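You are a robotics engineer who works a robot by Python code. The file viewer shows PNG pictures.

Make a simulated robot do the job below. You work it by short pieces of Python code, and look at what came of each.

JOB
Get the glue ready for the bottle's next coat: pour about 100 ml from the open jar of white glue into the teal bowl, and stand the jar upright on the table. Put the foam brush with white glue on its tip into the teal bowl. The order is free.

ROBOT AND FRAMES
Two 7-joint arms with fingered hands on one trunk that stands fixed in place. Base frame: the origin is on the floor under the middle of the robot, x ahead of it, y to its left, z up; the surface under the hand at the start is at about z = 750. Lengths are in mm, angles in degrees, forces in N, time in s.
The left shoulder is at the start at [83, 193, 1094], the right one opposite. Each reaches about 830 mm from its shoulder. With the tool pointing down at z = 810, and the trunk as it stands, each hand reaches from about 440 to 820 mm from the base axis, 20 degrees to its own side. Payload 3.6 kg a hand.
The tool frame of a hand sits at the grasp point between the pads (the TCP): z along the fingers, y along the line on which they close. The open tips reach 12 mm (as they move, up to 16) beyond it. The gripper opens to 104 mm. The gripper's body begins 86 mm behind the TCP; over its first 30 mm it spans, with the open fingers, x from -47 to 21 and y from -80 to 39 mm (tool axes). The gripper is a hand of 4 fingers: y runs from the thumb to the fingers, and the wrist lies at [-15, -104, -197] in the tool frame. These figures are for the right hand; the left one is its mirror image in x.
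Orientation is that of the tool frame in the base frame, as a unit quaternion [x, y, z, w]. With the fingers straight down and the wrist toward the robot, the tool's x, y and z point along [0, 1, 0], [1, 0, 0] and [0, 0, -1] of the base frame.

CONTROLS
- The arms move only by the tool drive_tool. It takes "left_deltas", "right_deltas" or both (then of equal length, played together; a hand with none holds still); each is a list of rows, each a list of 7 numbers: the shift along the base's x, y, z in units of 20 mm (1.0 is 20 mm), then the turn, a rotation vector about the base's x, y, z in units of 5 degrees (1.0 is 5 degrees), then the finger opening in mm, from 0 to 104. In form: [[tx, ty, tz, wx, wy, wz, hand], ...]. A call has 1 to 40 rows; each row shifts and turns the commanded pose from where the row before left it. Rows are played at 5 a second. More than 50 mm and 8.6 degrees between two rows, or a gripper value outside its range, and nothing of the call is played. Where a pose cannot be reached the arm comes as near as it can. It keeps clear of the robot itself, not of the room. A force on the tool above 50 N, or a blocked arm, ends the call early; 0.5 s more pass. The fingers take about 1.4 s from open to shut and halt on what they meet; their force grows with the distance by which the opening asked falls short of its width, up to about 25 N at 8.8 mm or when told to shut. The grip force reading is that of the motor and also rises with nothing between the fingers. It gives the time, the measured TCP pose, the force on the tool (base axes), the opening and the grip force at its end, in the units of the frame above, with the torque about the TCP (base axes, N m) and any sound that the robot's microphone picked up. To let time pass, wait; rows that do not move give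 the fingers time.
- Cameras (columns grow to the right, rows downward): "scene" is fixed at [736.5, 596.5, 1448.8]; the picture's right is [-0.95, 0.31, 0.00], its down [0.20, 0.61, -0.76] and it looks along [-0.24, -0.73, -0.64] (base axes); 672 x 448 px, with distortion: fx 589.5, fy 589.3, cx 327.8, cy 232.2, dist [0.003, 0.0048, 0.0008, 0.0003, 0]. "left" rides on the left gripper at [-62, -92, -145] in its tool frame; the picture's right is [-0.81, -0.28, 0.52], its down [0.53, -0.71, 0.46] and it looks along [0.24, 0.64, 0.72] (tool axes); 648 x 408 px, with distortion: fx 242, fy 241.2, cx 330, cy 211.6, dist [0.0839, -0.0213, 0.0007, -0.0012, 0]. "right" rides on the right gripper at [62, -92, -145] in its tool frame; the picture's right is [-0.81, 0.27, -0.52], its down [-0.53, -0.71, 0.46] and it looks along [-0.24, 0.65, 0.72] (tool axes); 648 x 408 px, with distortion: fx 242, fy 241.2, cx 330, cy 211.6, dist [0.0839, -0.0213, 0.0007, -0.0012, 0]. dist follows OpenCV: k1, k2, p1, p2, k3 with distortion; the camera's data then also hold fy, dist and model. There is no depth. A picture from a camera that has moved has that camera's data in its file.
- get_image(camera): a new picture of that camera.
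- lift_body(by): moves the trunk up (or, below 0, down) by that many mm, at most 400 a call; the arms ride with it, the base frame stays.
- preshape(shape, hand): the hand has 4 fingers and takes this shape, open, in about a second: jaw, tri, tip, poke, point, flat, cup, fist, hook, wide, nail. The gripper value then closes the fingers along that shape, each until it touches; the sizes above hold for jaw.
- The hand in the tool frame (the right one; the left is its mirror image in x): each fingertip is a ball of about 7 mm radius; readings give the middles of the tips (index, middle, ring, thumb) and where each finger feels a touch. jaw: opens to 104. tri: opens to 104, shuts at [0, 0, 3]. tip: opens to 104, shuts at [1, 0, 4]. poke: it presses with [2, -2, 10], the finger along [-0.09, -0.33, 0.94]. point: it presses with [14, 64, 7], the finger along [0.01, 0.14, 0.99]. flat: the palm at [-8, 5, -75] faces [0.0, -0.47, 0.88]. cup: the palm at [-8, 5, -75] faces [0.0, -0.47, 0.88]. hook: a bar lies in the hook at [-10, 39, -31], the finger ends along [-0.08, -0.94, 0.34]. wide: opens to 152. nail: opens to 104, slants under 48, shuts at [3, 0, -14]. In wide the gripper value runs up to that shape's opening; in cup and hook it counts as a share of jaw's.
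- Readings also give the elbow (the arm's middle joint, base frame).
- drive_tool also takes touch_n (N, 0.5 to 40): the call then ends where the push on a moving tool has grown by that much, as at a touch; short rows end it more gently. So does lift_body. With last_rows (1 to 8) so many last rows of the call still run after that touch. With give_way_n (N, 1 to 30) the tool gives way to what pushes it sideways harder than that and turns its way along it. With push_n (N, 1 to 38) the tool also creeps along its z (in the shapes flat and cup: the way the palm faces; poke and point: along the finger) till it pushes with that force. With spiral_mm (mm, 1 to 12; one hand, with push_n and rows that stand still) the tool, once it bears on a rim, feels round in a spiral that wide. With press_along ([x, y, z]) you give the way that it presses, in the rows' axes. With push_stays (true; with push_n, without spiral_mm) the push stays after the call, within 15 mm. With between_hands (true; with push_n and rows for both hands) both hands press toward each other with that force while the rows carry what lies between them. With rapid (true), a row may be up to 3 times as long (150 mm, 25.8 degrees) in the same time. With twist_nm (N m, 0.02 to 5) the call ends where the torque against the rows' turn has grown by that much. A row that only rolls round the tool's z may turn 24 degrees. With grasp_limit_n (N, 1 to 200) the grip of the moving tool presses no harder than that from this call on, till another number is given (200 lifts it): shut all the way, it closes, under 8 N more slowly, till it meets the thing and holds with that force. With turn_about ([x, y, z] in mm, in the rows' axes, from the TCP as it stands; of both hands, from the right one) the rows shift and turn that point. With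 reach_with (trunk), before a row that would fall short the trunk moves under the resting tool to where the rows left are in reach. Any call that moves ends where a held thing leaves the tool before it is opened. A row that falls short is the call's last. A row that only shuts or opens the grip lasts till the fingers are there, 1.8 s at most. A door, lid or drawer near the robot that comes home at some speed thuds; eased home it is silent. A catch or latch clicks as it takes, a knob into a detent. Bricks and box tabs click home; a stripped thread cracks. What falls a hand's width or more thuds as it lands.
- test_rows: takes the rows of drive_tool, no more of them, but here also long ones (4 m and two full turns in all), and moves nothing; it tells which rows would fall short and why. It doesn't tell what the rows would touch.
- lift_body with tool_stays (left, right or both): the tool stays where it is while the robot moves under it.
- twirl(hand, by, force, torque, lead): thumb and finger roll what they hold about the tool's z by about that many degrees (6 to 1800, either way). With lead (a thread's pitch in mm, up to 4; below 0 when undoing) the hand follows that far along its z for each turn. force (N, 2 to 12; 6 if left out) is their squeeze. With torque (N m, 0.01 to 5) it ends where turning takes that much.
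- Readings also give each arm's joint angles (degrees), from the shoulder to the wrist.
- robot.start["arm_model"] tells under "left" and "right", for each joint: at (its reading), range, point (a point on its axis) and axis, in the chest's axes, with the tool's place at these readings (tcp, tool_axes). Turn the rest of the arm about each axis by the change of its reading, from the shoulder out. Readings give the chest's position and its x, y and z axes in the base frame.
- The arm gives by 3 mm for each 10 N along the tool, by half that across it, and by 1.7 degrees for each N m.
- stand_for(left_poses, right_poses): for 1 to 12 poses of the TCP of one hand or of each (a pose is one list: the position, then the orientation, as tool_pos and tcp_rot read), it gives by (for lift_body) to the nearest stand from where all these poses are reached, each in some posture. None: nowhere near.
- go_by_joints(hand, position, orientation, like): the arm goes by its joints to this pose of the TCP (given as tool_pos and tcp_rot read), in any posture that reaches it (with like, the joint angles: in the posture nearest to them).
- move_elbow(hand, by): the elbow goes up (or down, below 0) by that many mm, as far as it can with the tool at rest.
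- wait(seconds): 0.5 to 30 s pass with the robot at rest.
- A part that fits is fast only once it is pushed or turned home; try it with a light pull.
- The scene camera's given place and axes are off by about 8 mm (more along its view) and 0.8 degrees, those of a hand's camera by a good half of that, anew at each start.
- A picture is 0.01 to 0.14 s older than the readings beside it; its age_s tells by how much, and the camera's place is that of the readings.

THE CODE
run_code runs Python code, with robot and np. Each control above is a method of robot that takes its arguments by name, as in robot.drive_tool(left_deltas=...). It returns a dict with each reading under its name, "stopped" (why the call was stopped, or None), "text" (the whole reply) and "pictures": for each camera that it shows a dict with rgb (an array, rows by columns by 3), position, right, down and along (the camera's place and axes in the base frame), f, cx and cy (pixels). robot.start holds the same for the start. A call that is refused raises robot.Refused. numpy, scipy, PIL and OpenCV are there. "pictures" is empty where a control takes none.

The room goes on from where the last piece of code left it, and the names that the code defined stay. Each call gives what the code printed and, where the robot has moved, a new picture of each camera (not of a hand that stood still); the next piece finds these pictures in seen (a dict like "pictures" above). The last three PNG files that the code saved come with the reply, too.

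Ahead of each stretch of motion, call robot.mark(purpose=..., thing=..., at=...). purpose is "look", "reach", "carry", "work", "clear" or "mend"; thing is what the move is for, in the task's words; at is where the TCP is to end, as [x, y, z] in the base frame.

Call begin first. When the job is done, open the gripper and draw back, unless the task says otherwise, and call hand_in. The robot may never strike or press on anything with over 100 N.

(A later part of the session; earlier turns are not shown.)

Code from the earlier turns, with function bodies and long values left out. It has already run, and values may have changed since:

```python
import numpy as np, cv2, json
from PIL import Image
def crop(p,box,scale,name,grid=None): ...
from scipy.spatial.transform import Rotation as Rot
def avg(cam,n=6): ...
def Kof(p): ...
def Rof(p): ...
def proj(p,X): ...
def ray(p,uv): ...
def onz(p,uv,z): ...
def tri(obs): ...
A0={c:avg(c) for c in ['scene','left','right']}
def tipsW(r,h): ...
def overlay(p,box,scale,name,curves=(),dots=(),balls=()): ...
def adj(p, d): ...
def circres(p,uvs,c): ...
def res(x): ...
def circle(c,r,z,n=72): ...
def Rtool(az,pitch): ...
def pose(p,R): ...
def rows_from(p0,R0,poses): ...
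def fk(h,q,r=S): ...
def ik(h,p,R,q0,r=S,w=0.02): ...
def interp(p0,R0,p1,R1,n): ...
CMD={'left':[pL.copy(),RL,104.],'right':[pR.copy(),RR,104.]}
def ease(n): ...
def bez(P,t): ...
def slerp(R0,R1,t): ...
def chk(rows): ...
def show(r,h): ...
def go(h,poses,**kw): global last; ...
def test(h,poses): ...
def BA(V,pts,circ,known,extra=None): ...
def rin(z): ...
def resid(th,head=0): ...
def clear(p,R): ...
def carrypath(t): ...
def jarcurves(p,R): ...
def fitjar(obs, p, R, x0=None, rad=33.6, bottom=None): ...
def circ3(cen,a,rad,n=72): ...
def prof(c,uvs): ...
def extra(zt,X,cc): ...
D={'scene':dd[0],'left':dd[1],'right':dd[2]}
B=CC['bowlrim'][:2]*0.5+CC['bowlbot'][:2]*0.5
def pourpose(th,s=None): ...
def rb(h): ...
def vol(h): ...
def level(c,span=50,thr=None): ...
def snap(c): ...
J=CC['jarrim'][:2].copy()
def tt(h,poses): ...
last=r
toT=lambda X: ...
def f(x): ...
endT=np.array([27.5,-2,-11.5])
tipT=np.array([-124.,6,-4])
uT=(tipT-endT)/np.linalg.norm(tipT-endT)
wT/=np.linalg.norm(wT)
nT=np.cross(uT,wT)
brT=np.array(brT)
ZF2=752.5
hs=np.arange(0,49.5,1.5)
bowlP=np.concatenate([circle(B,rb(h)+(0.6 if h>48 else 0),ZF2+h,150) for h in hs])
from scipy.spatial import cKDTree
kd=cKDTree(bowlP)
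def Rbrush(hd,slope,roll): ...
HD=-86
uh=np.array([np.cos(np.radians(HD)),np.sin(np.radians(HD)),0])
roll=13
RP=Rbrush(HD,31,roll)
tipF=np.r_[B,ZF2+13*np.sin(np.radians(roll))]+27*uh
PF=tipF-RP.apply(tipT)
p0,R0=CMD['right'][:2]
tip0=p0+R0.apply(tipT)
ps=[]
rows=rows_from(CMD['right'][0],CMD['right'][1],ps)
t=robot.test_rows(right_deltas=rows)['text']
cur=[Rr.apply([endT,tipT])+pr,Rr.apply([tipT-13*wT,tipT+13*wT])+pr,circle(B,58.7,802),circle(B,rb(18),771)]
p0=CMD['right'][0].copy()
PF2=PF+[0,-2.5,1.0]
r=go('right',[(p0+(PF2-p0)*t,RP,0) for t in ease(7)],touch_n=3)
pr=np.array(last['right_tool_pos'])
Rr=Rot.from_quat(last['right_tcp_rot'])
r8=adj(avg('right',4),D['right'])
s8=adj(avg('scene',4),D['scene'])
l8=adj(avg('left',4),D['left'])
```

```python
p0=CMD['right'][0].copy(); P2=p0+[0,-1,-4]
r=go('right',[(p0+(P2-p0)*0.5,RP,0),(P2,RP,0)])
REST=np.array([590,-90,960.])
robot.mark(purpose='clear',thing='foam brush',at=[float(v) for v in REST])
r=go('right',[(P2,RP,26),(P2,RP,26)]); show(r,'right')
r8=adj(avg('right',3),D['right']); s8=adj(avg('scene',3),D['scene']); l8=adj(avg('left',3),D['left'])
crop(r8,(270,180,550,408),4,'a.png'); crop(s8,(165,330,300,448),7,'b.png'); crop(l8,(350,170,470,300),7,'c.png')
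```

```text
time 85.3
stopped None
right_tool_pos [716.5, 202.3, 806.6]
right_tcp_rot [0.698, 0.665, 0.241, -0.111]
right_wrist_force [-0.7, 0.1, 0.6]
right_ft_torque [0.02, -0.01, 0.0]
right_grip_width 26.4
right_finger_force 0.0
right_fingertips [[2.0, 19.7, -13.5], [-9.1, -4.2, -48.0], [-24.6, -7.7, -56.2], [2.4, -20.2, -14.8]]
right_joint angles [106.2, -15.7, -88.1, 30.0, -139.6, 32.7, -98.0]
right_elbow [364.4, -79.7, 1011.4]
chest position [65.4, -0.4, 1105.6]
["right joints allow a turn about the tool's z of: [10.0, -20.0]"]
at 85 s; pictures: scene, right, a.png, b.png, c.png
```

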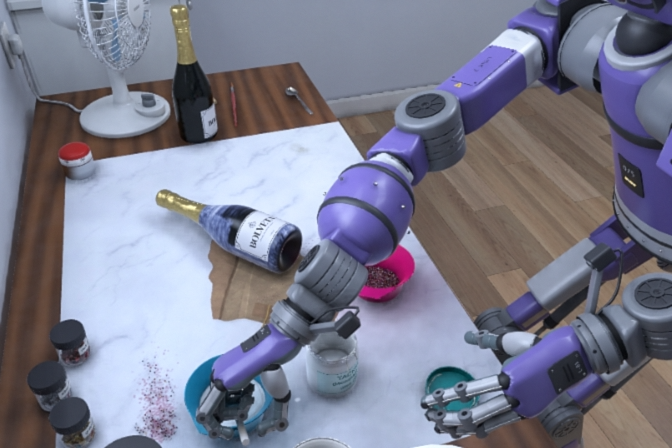

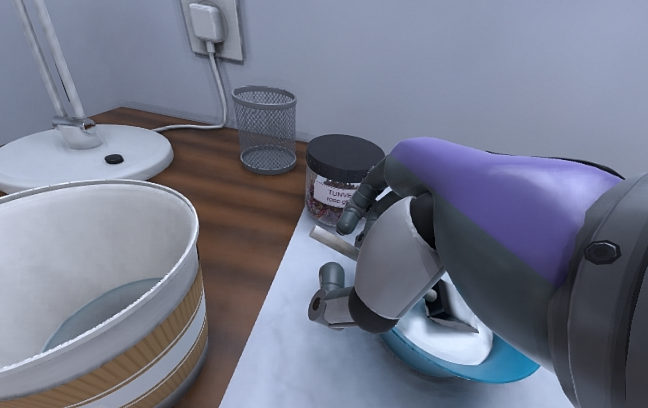

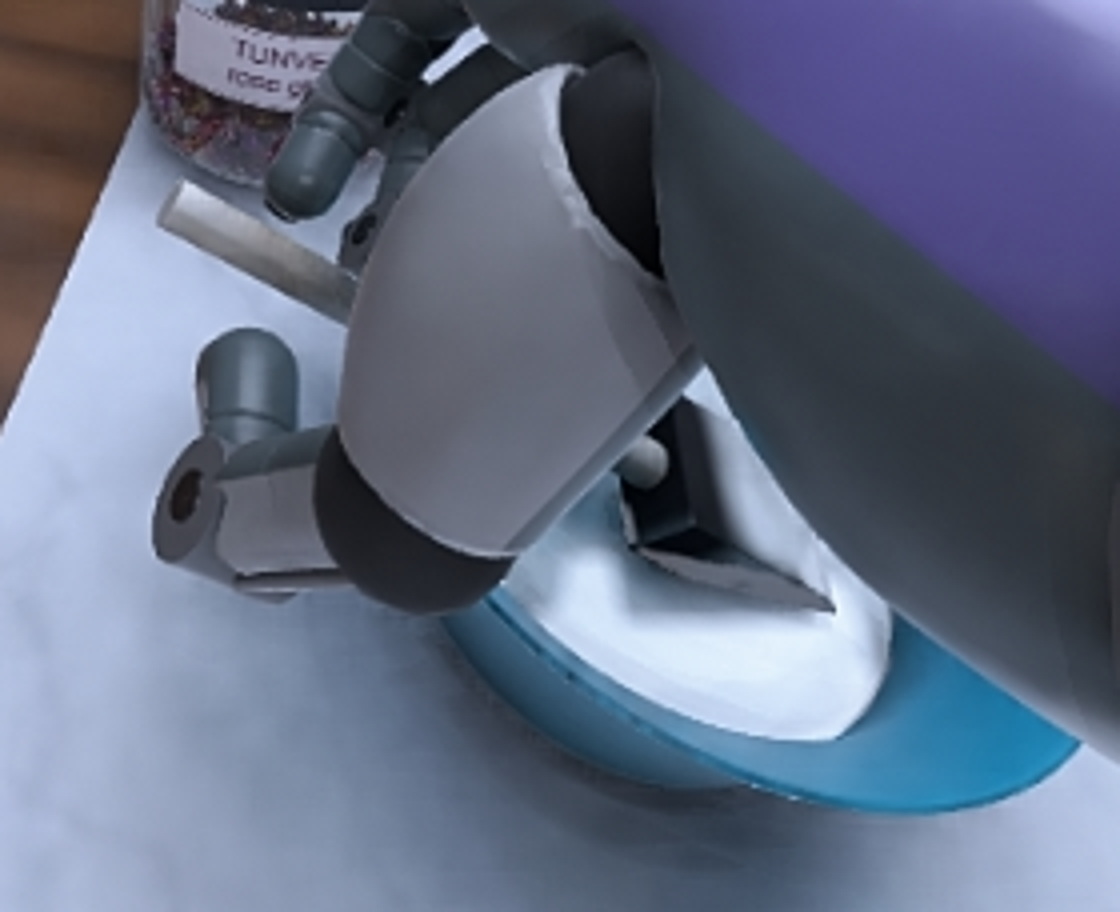

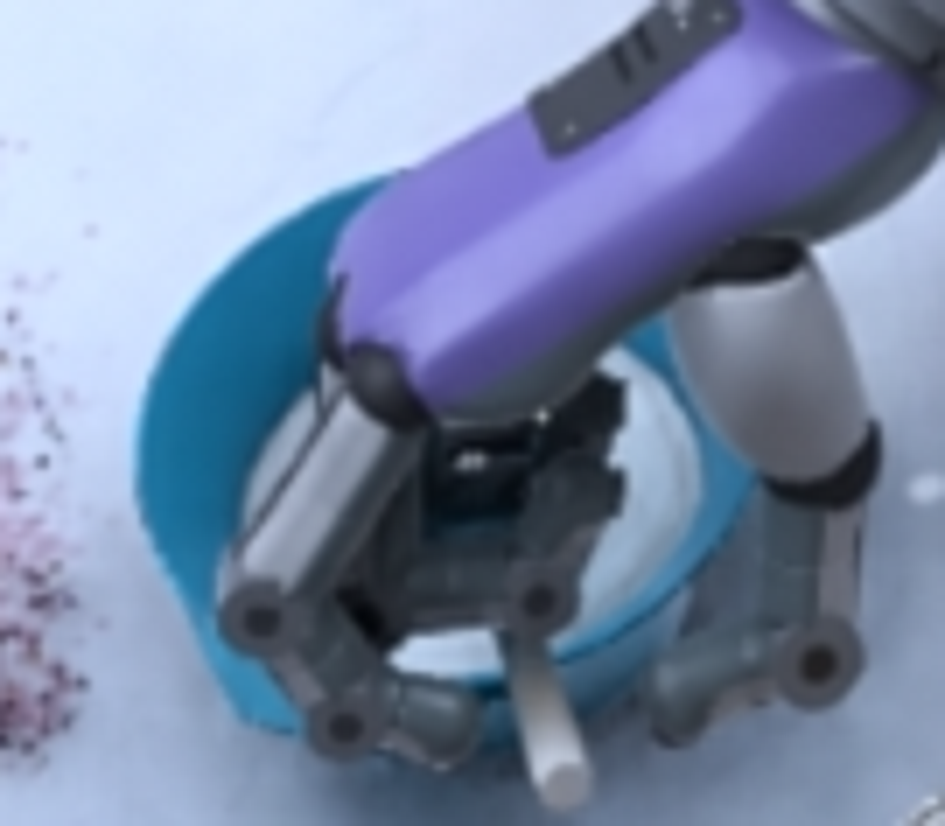

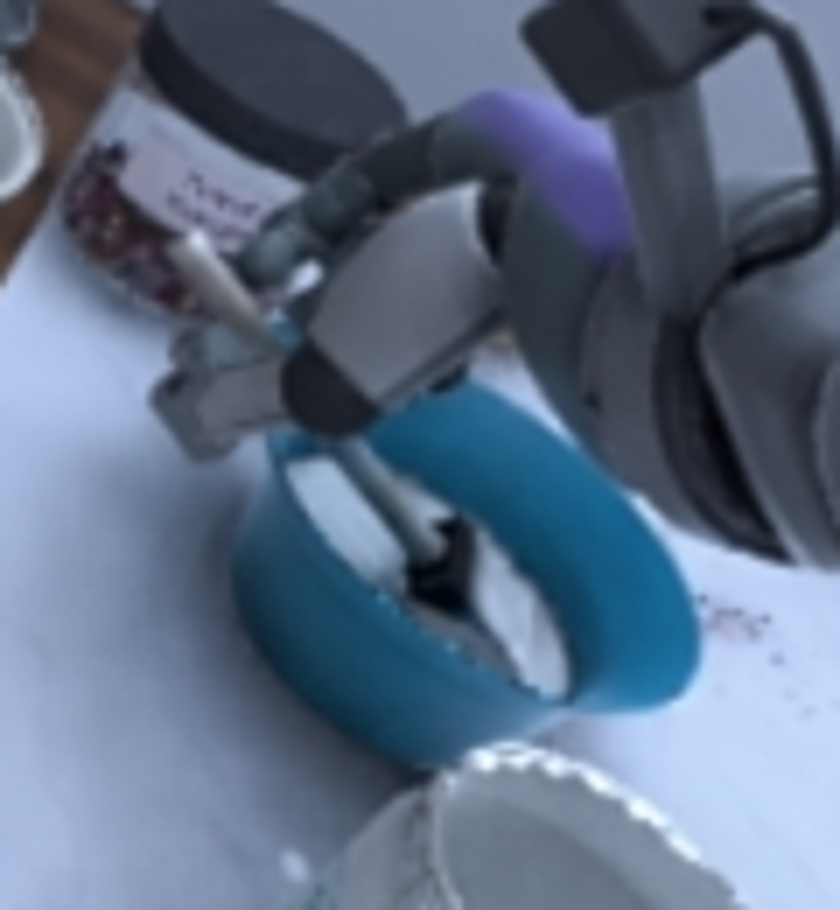

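```python
REST=np.array([610,-110,960.]); RE=Rtool(-90,90)*Rot.from_rotvec([-np.radians(8),0,0])
ps=[(bez([P2,P2+[0,0,75],P2+[-10,-30,165],REST],t),slerp(RP,RE,np.clip((t-0.2)/0.8,0,1)),26+34*np.clip((t-0.3)/0.6,0,1)) for t in ease(17)]
print([(p-P2).round().tolist() for p,_,_ in ps[:7]])
rows=rows_from(CMD['right'][0],CMD['right'][1],ps); print(chk(rows)); t=robot.test_rows(right_deltas=rows)['text']; print(t); assert 'every row' in t
robot.mark(purpose='clear',thing='foam brush',at=[float(v) for v in REST])
r=go('right',ps); show(r,'right')
s9=adj(avg('scene',4),D['scene']); l9=adj(avg('left',4),D['left']); r9=adj(avg('right',4),D['right'])
overlay(s9,(165,310,380,448),6,'a.png',[circle(B,58.7,803.2),circle(J,34.2,831.2)]); crop(l9,(350,180,500,370),6,'b.png')
print(level(s9),level(r9))
```

```text
[[-0.0, -0.0, 2.0], [-0.0, -0.0, 8.0], [-0.0, -1.0, 17.0], [-1.0, -2.0, 30.0], [-2.0, -5.0, 46.0], [-4.0, -12.0, 63.0], [-8.0, -23.0, 82.0]]
(np.float64(44.6), np.float64(3.3), 17)
every row is in reach
right fingertips at the last pose, as now bent (base frame): [[628.0, -108.0, 976.0], [600.0, -119.0, 1006.0], [595.0, -135.0, 1014.0], [587.0, -108.0, 971.0]]
time 89.1
stopped None
right_tool_pos [611.0, -111.1, 958.2]
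right_tcp_rot [0.706, 0.705, 0.051, 0.05]
right_wrist_force [-0.5, 0.6, 0.3]
right_ft_torque [0.02, -0.01, -0.03]
right_grip_width 59.6
right_finger_force 0.1
right_fingertips [[-0.4, 36.5, -4.7], [-9.1, -4.2, -48.0], [-24.6, -7.4, -54.9], [0.5, -38.0, -6.7]]
right_joint angles [128.7, 41.4, -90.5, 107.0, -126.7, 74.6, -109.0]
right_elbow [334.6, -373.6, 1124.1]
chest position [65.5, -0.2, 1110.4]
["right joints allow a turn about the tool's z of: [140.0, -40.0]"]
(np.float64(18.6), 103, 21, np.float64(0.5)) (np.float64(19.6), 109, 15, np.float64(2.0))
at 89 s; pictures: scene, right, a.png, b.png
```

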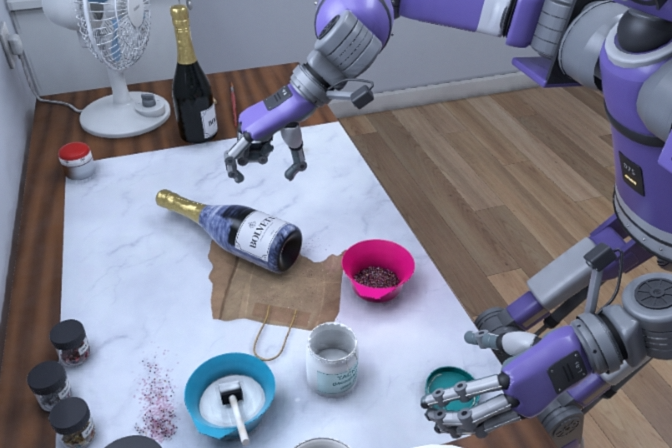

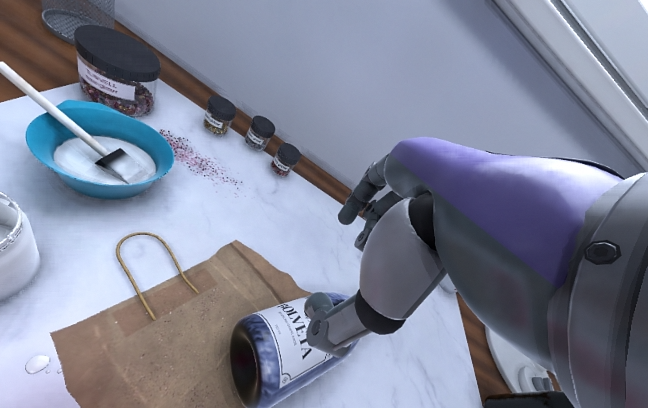

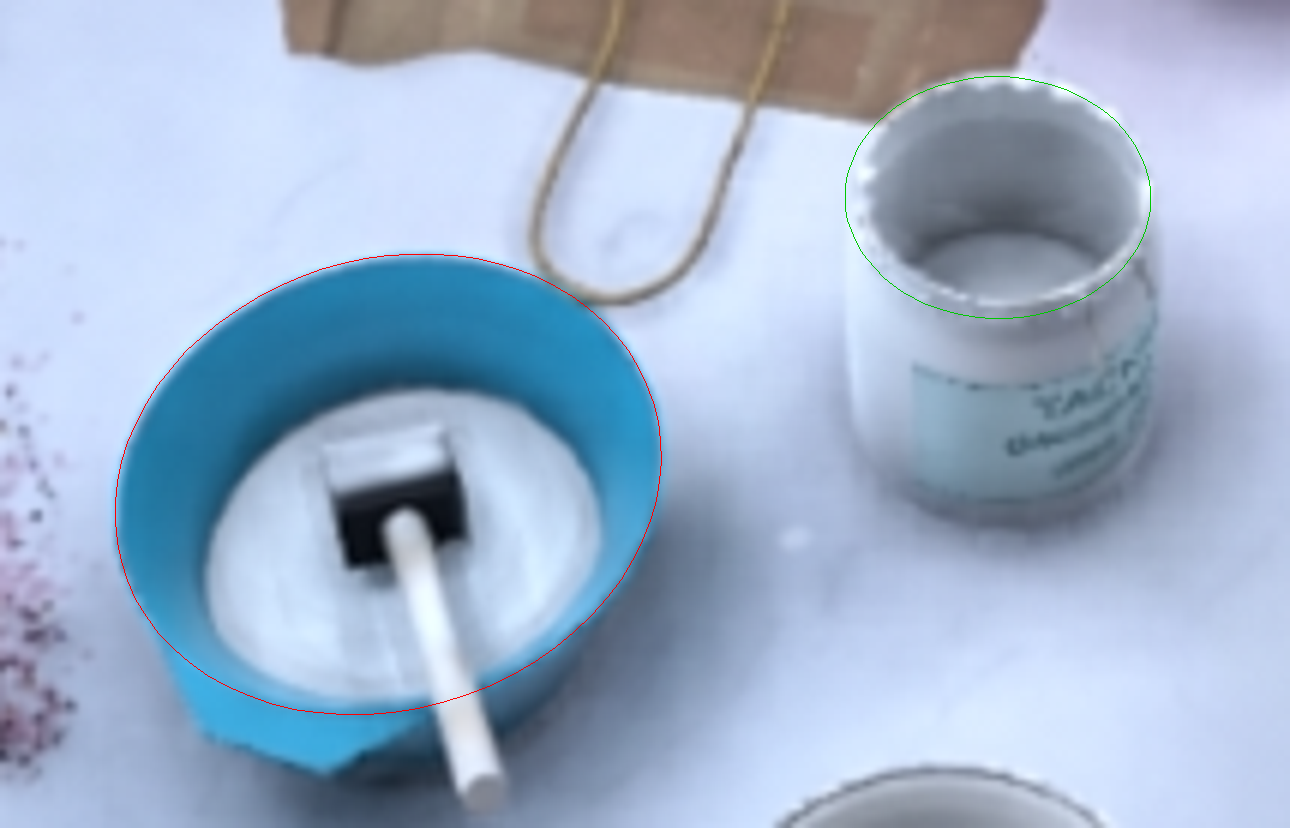

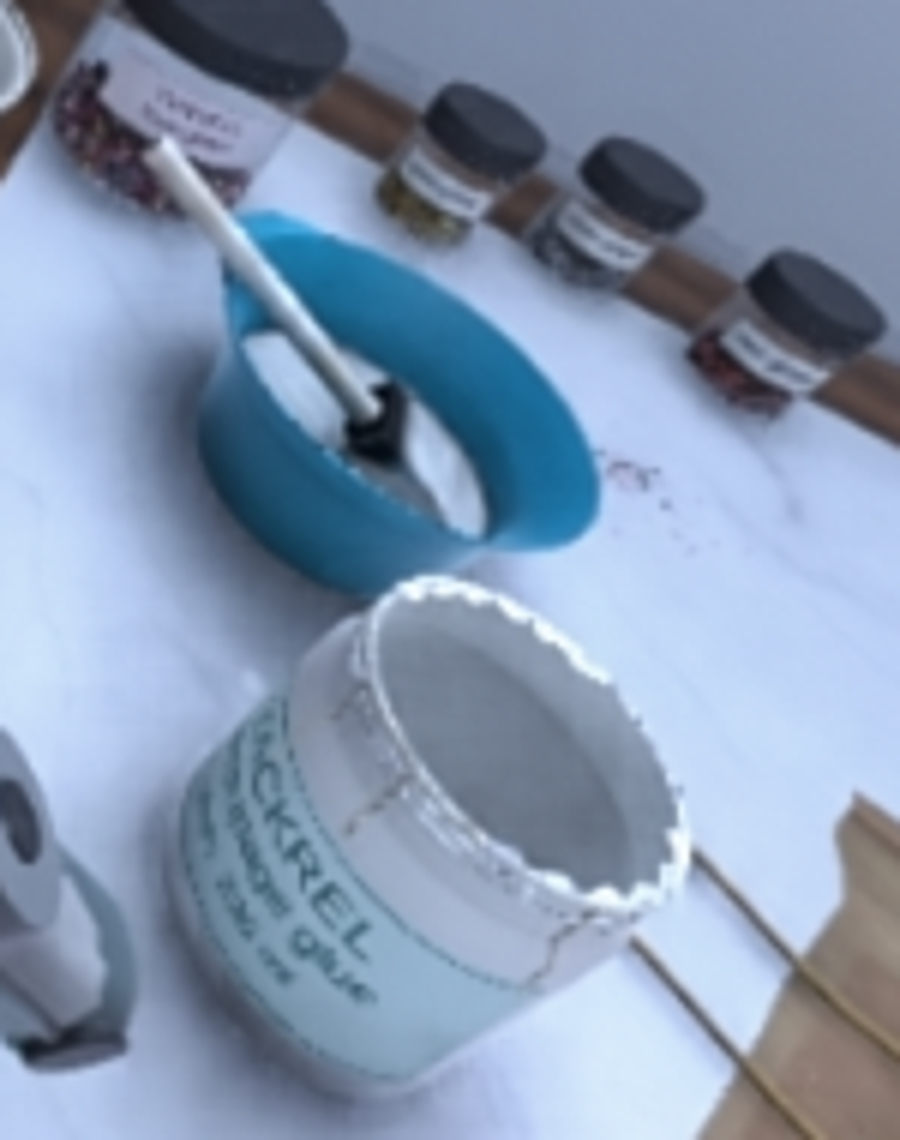

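```python
w=robot.wait(seconds=2)
s10=avg('scene',4)
print('change at brush',np.abs(s10['rgb'][370:448,200:270].astype(int)-s9['rgb'][370:448,200:270]).mean())
a=A0['scene']['rgb'].astype(float); b=s10['rgb'].astype(float); b*=np.median(a[150:200,100:200],axis=(0,1))/np.median(b[150:200,100:200],axis=(0,1))
df=np.clip(np.abs(a-b).max(2)*3,0,255).astype(np.uint8)
Image.fromarray(np.hstack([s10['rgb'],np.dstack([df]*3)])).save('a.png')
crop(avg('right',3),(0,20,220,260),5,'b.png')
```

```text
change at brush 0.46007326007326005
at 91 s; pictures: scene, a.png, b.png
```

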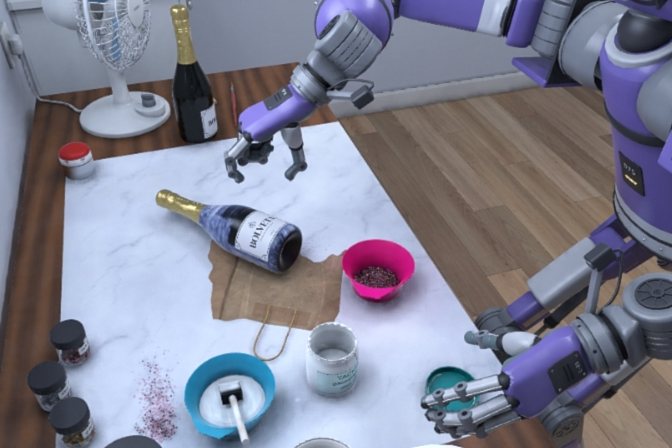

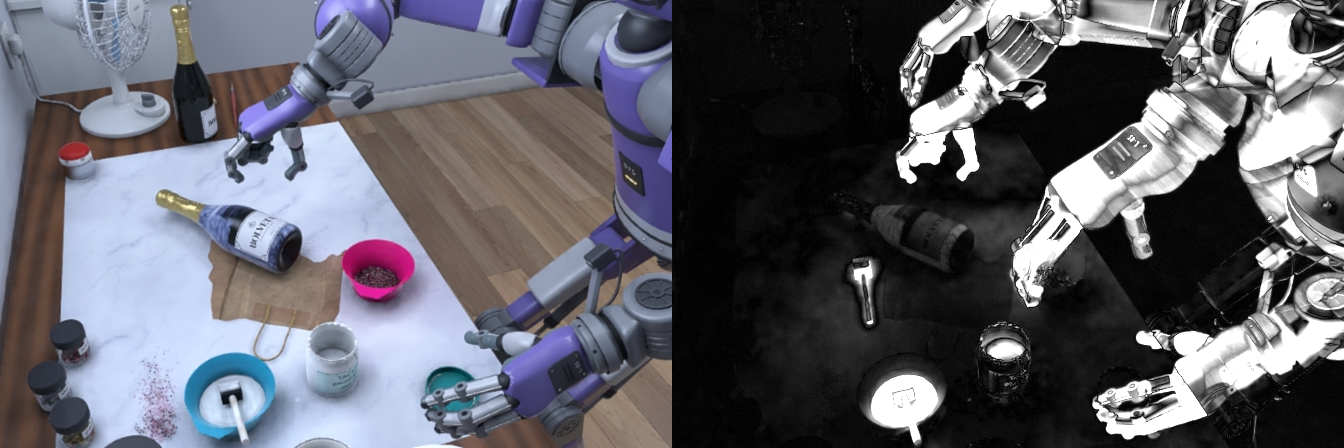

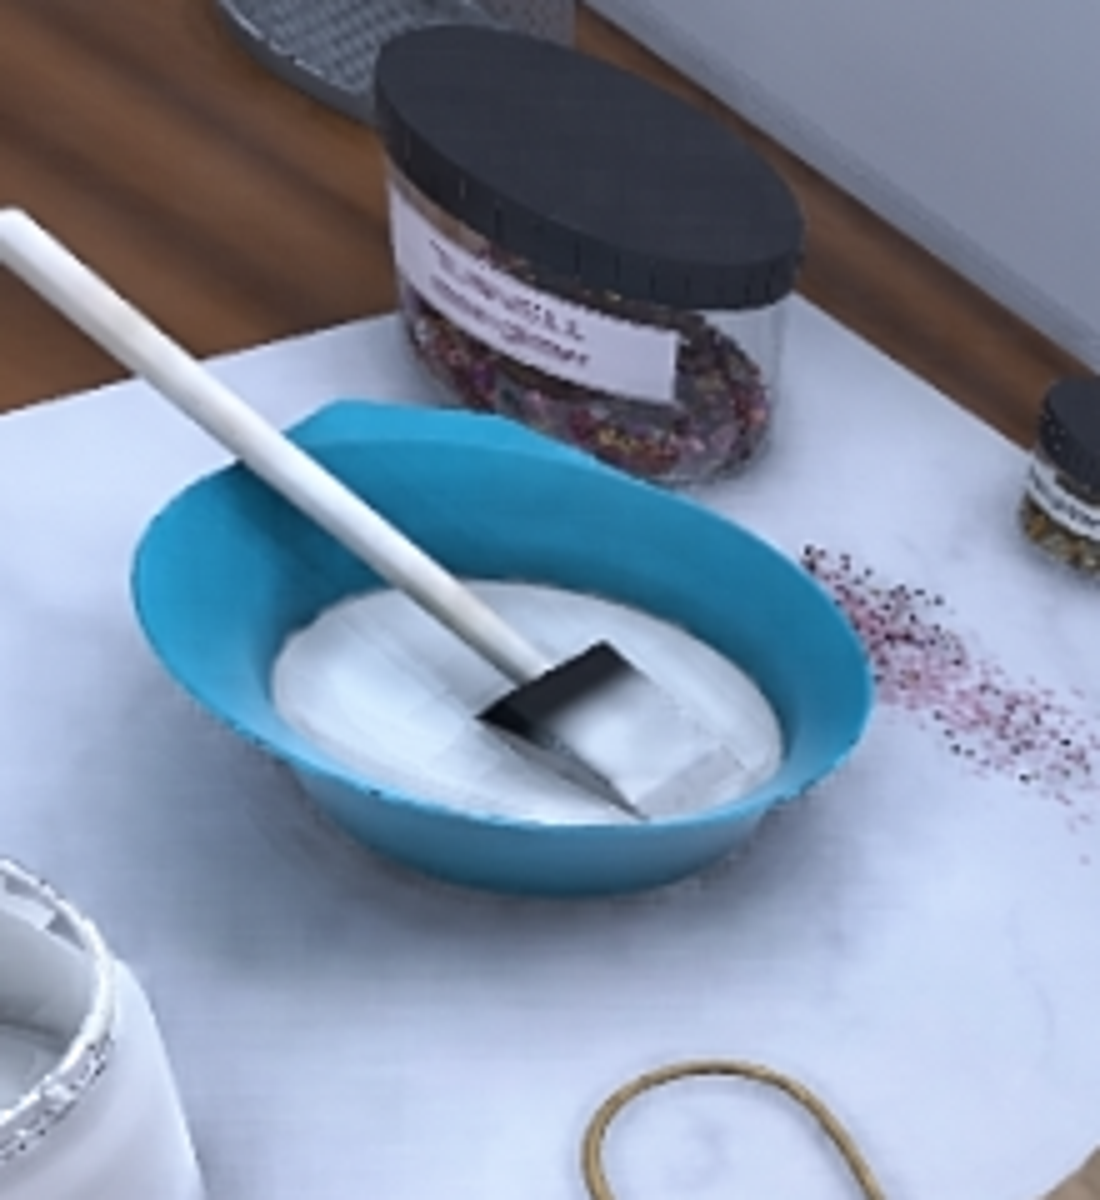

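Request:
hand_in()

```text
Handed in.
```

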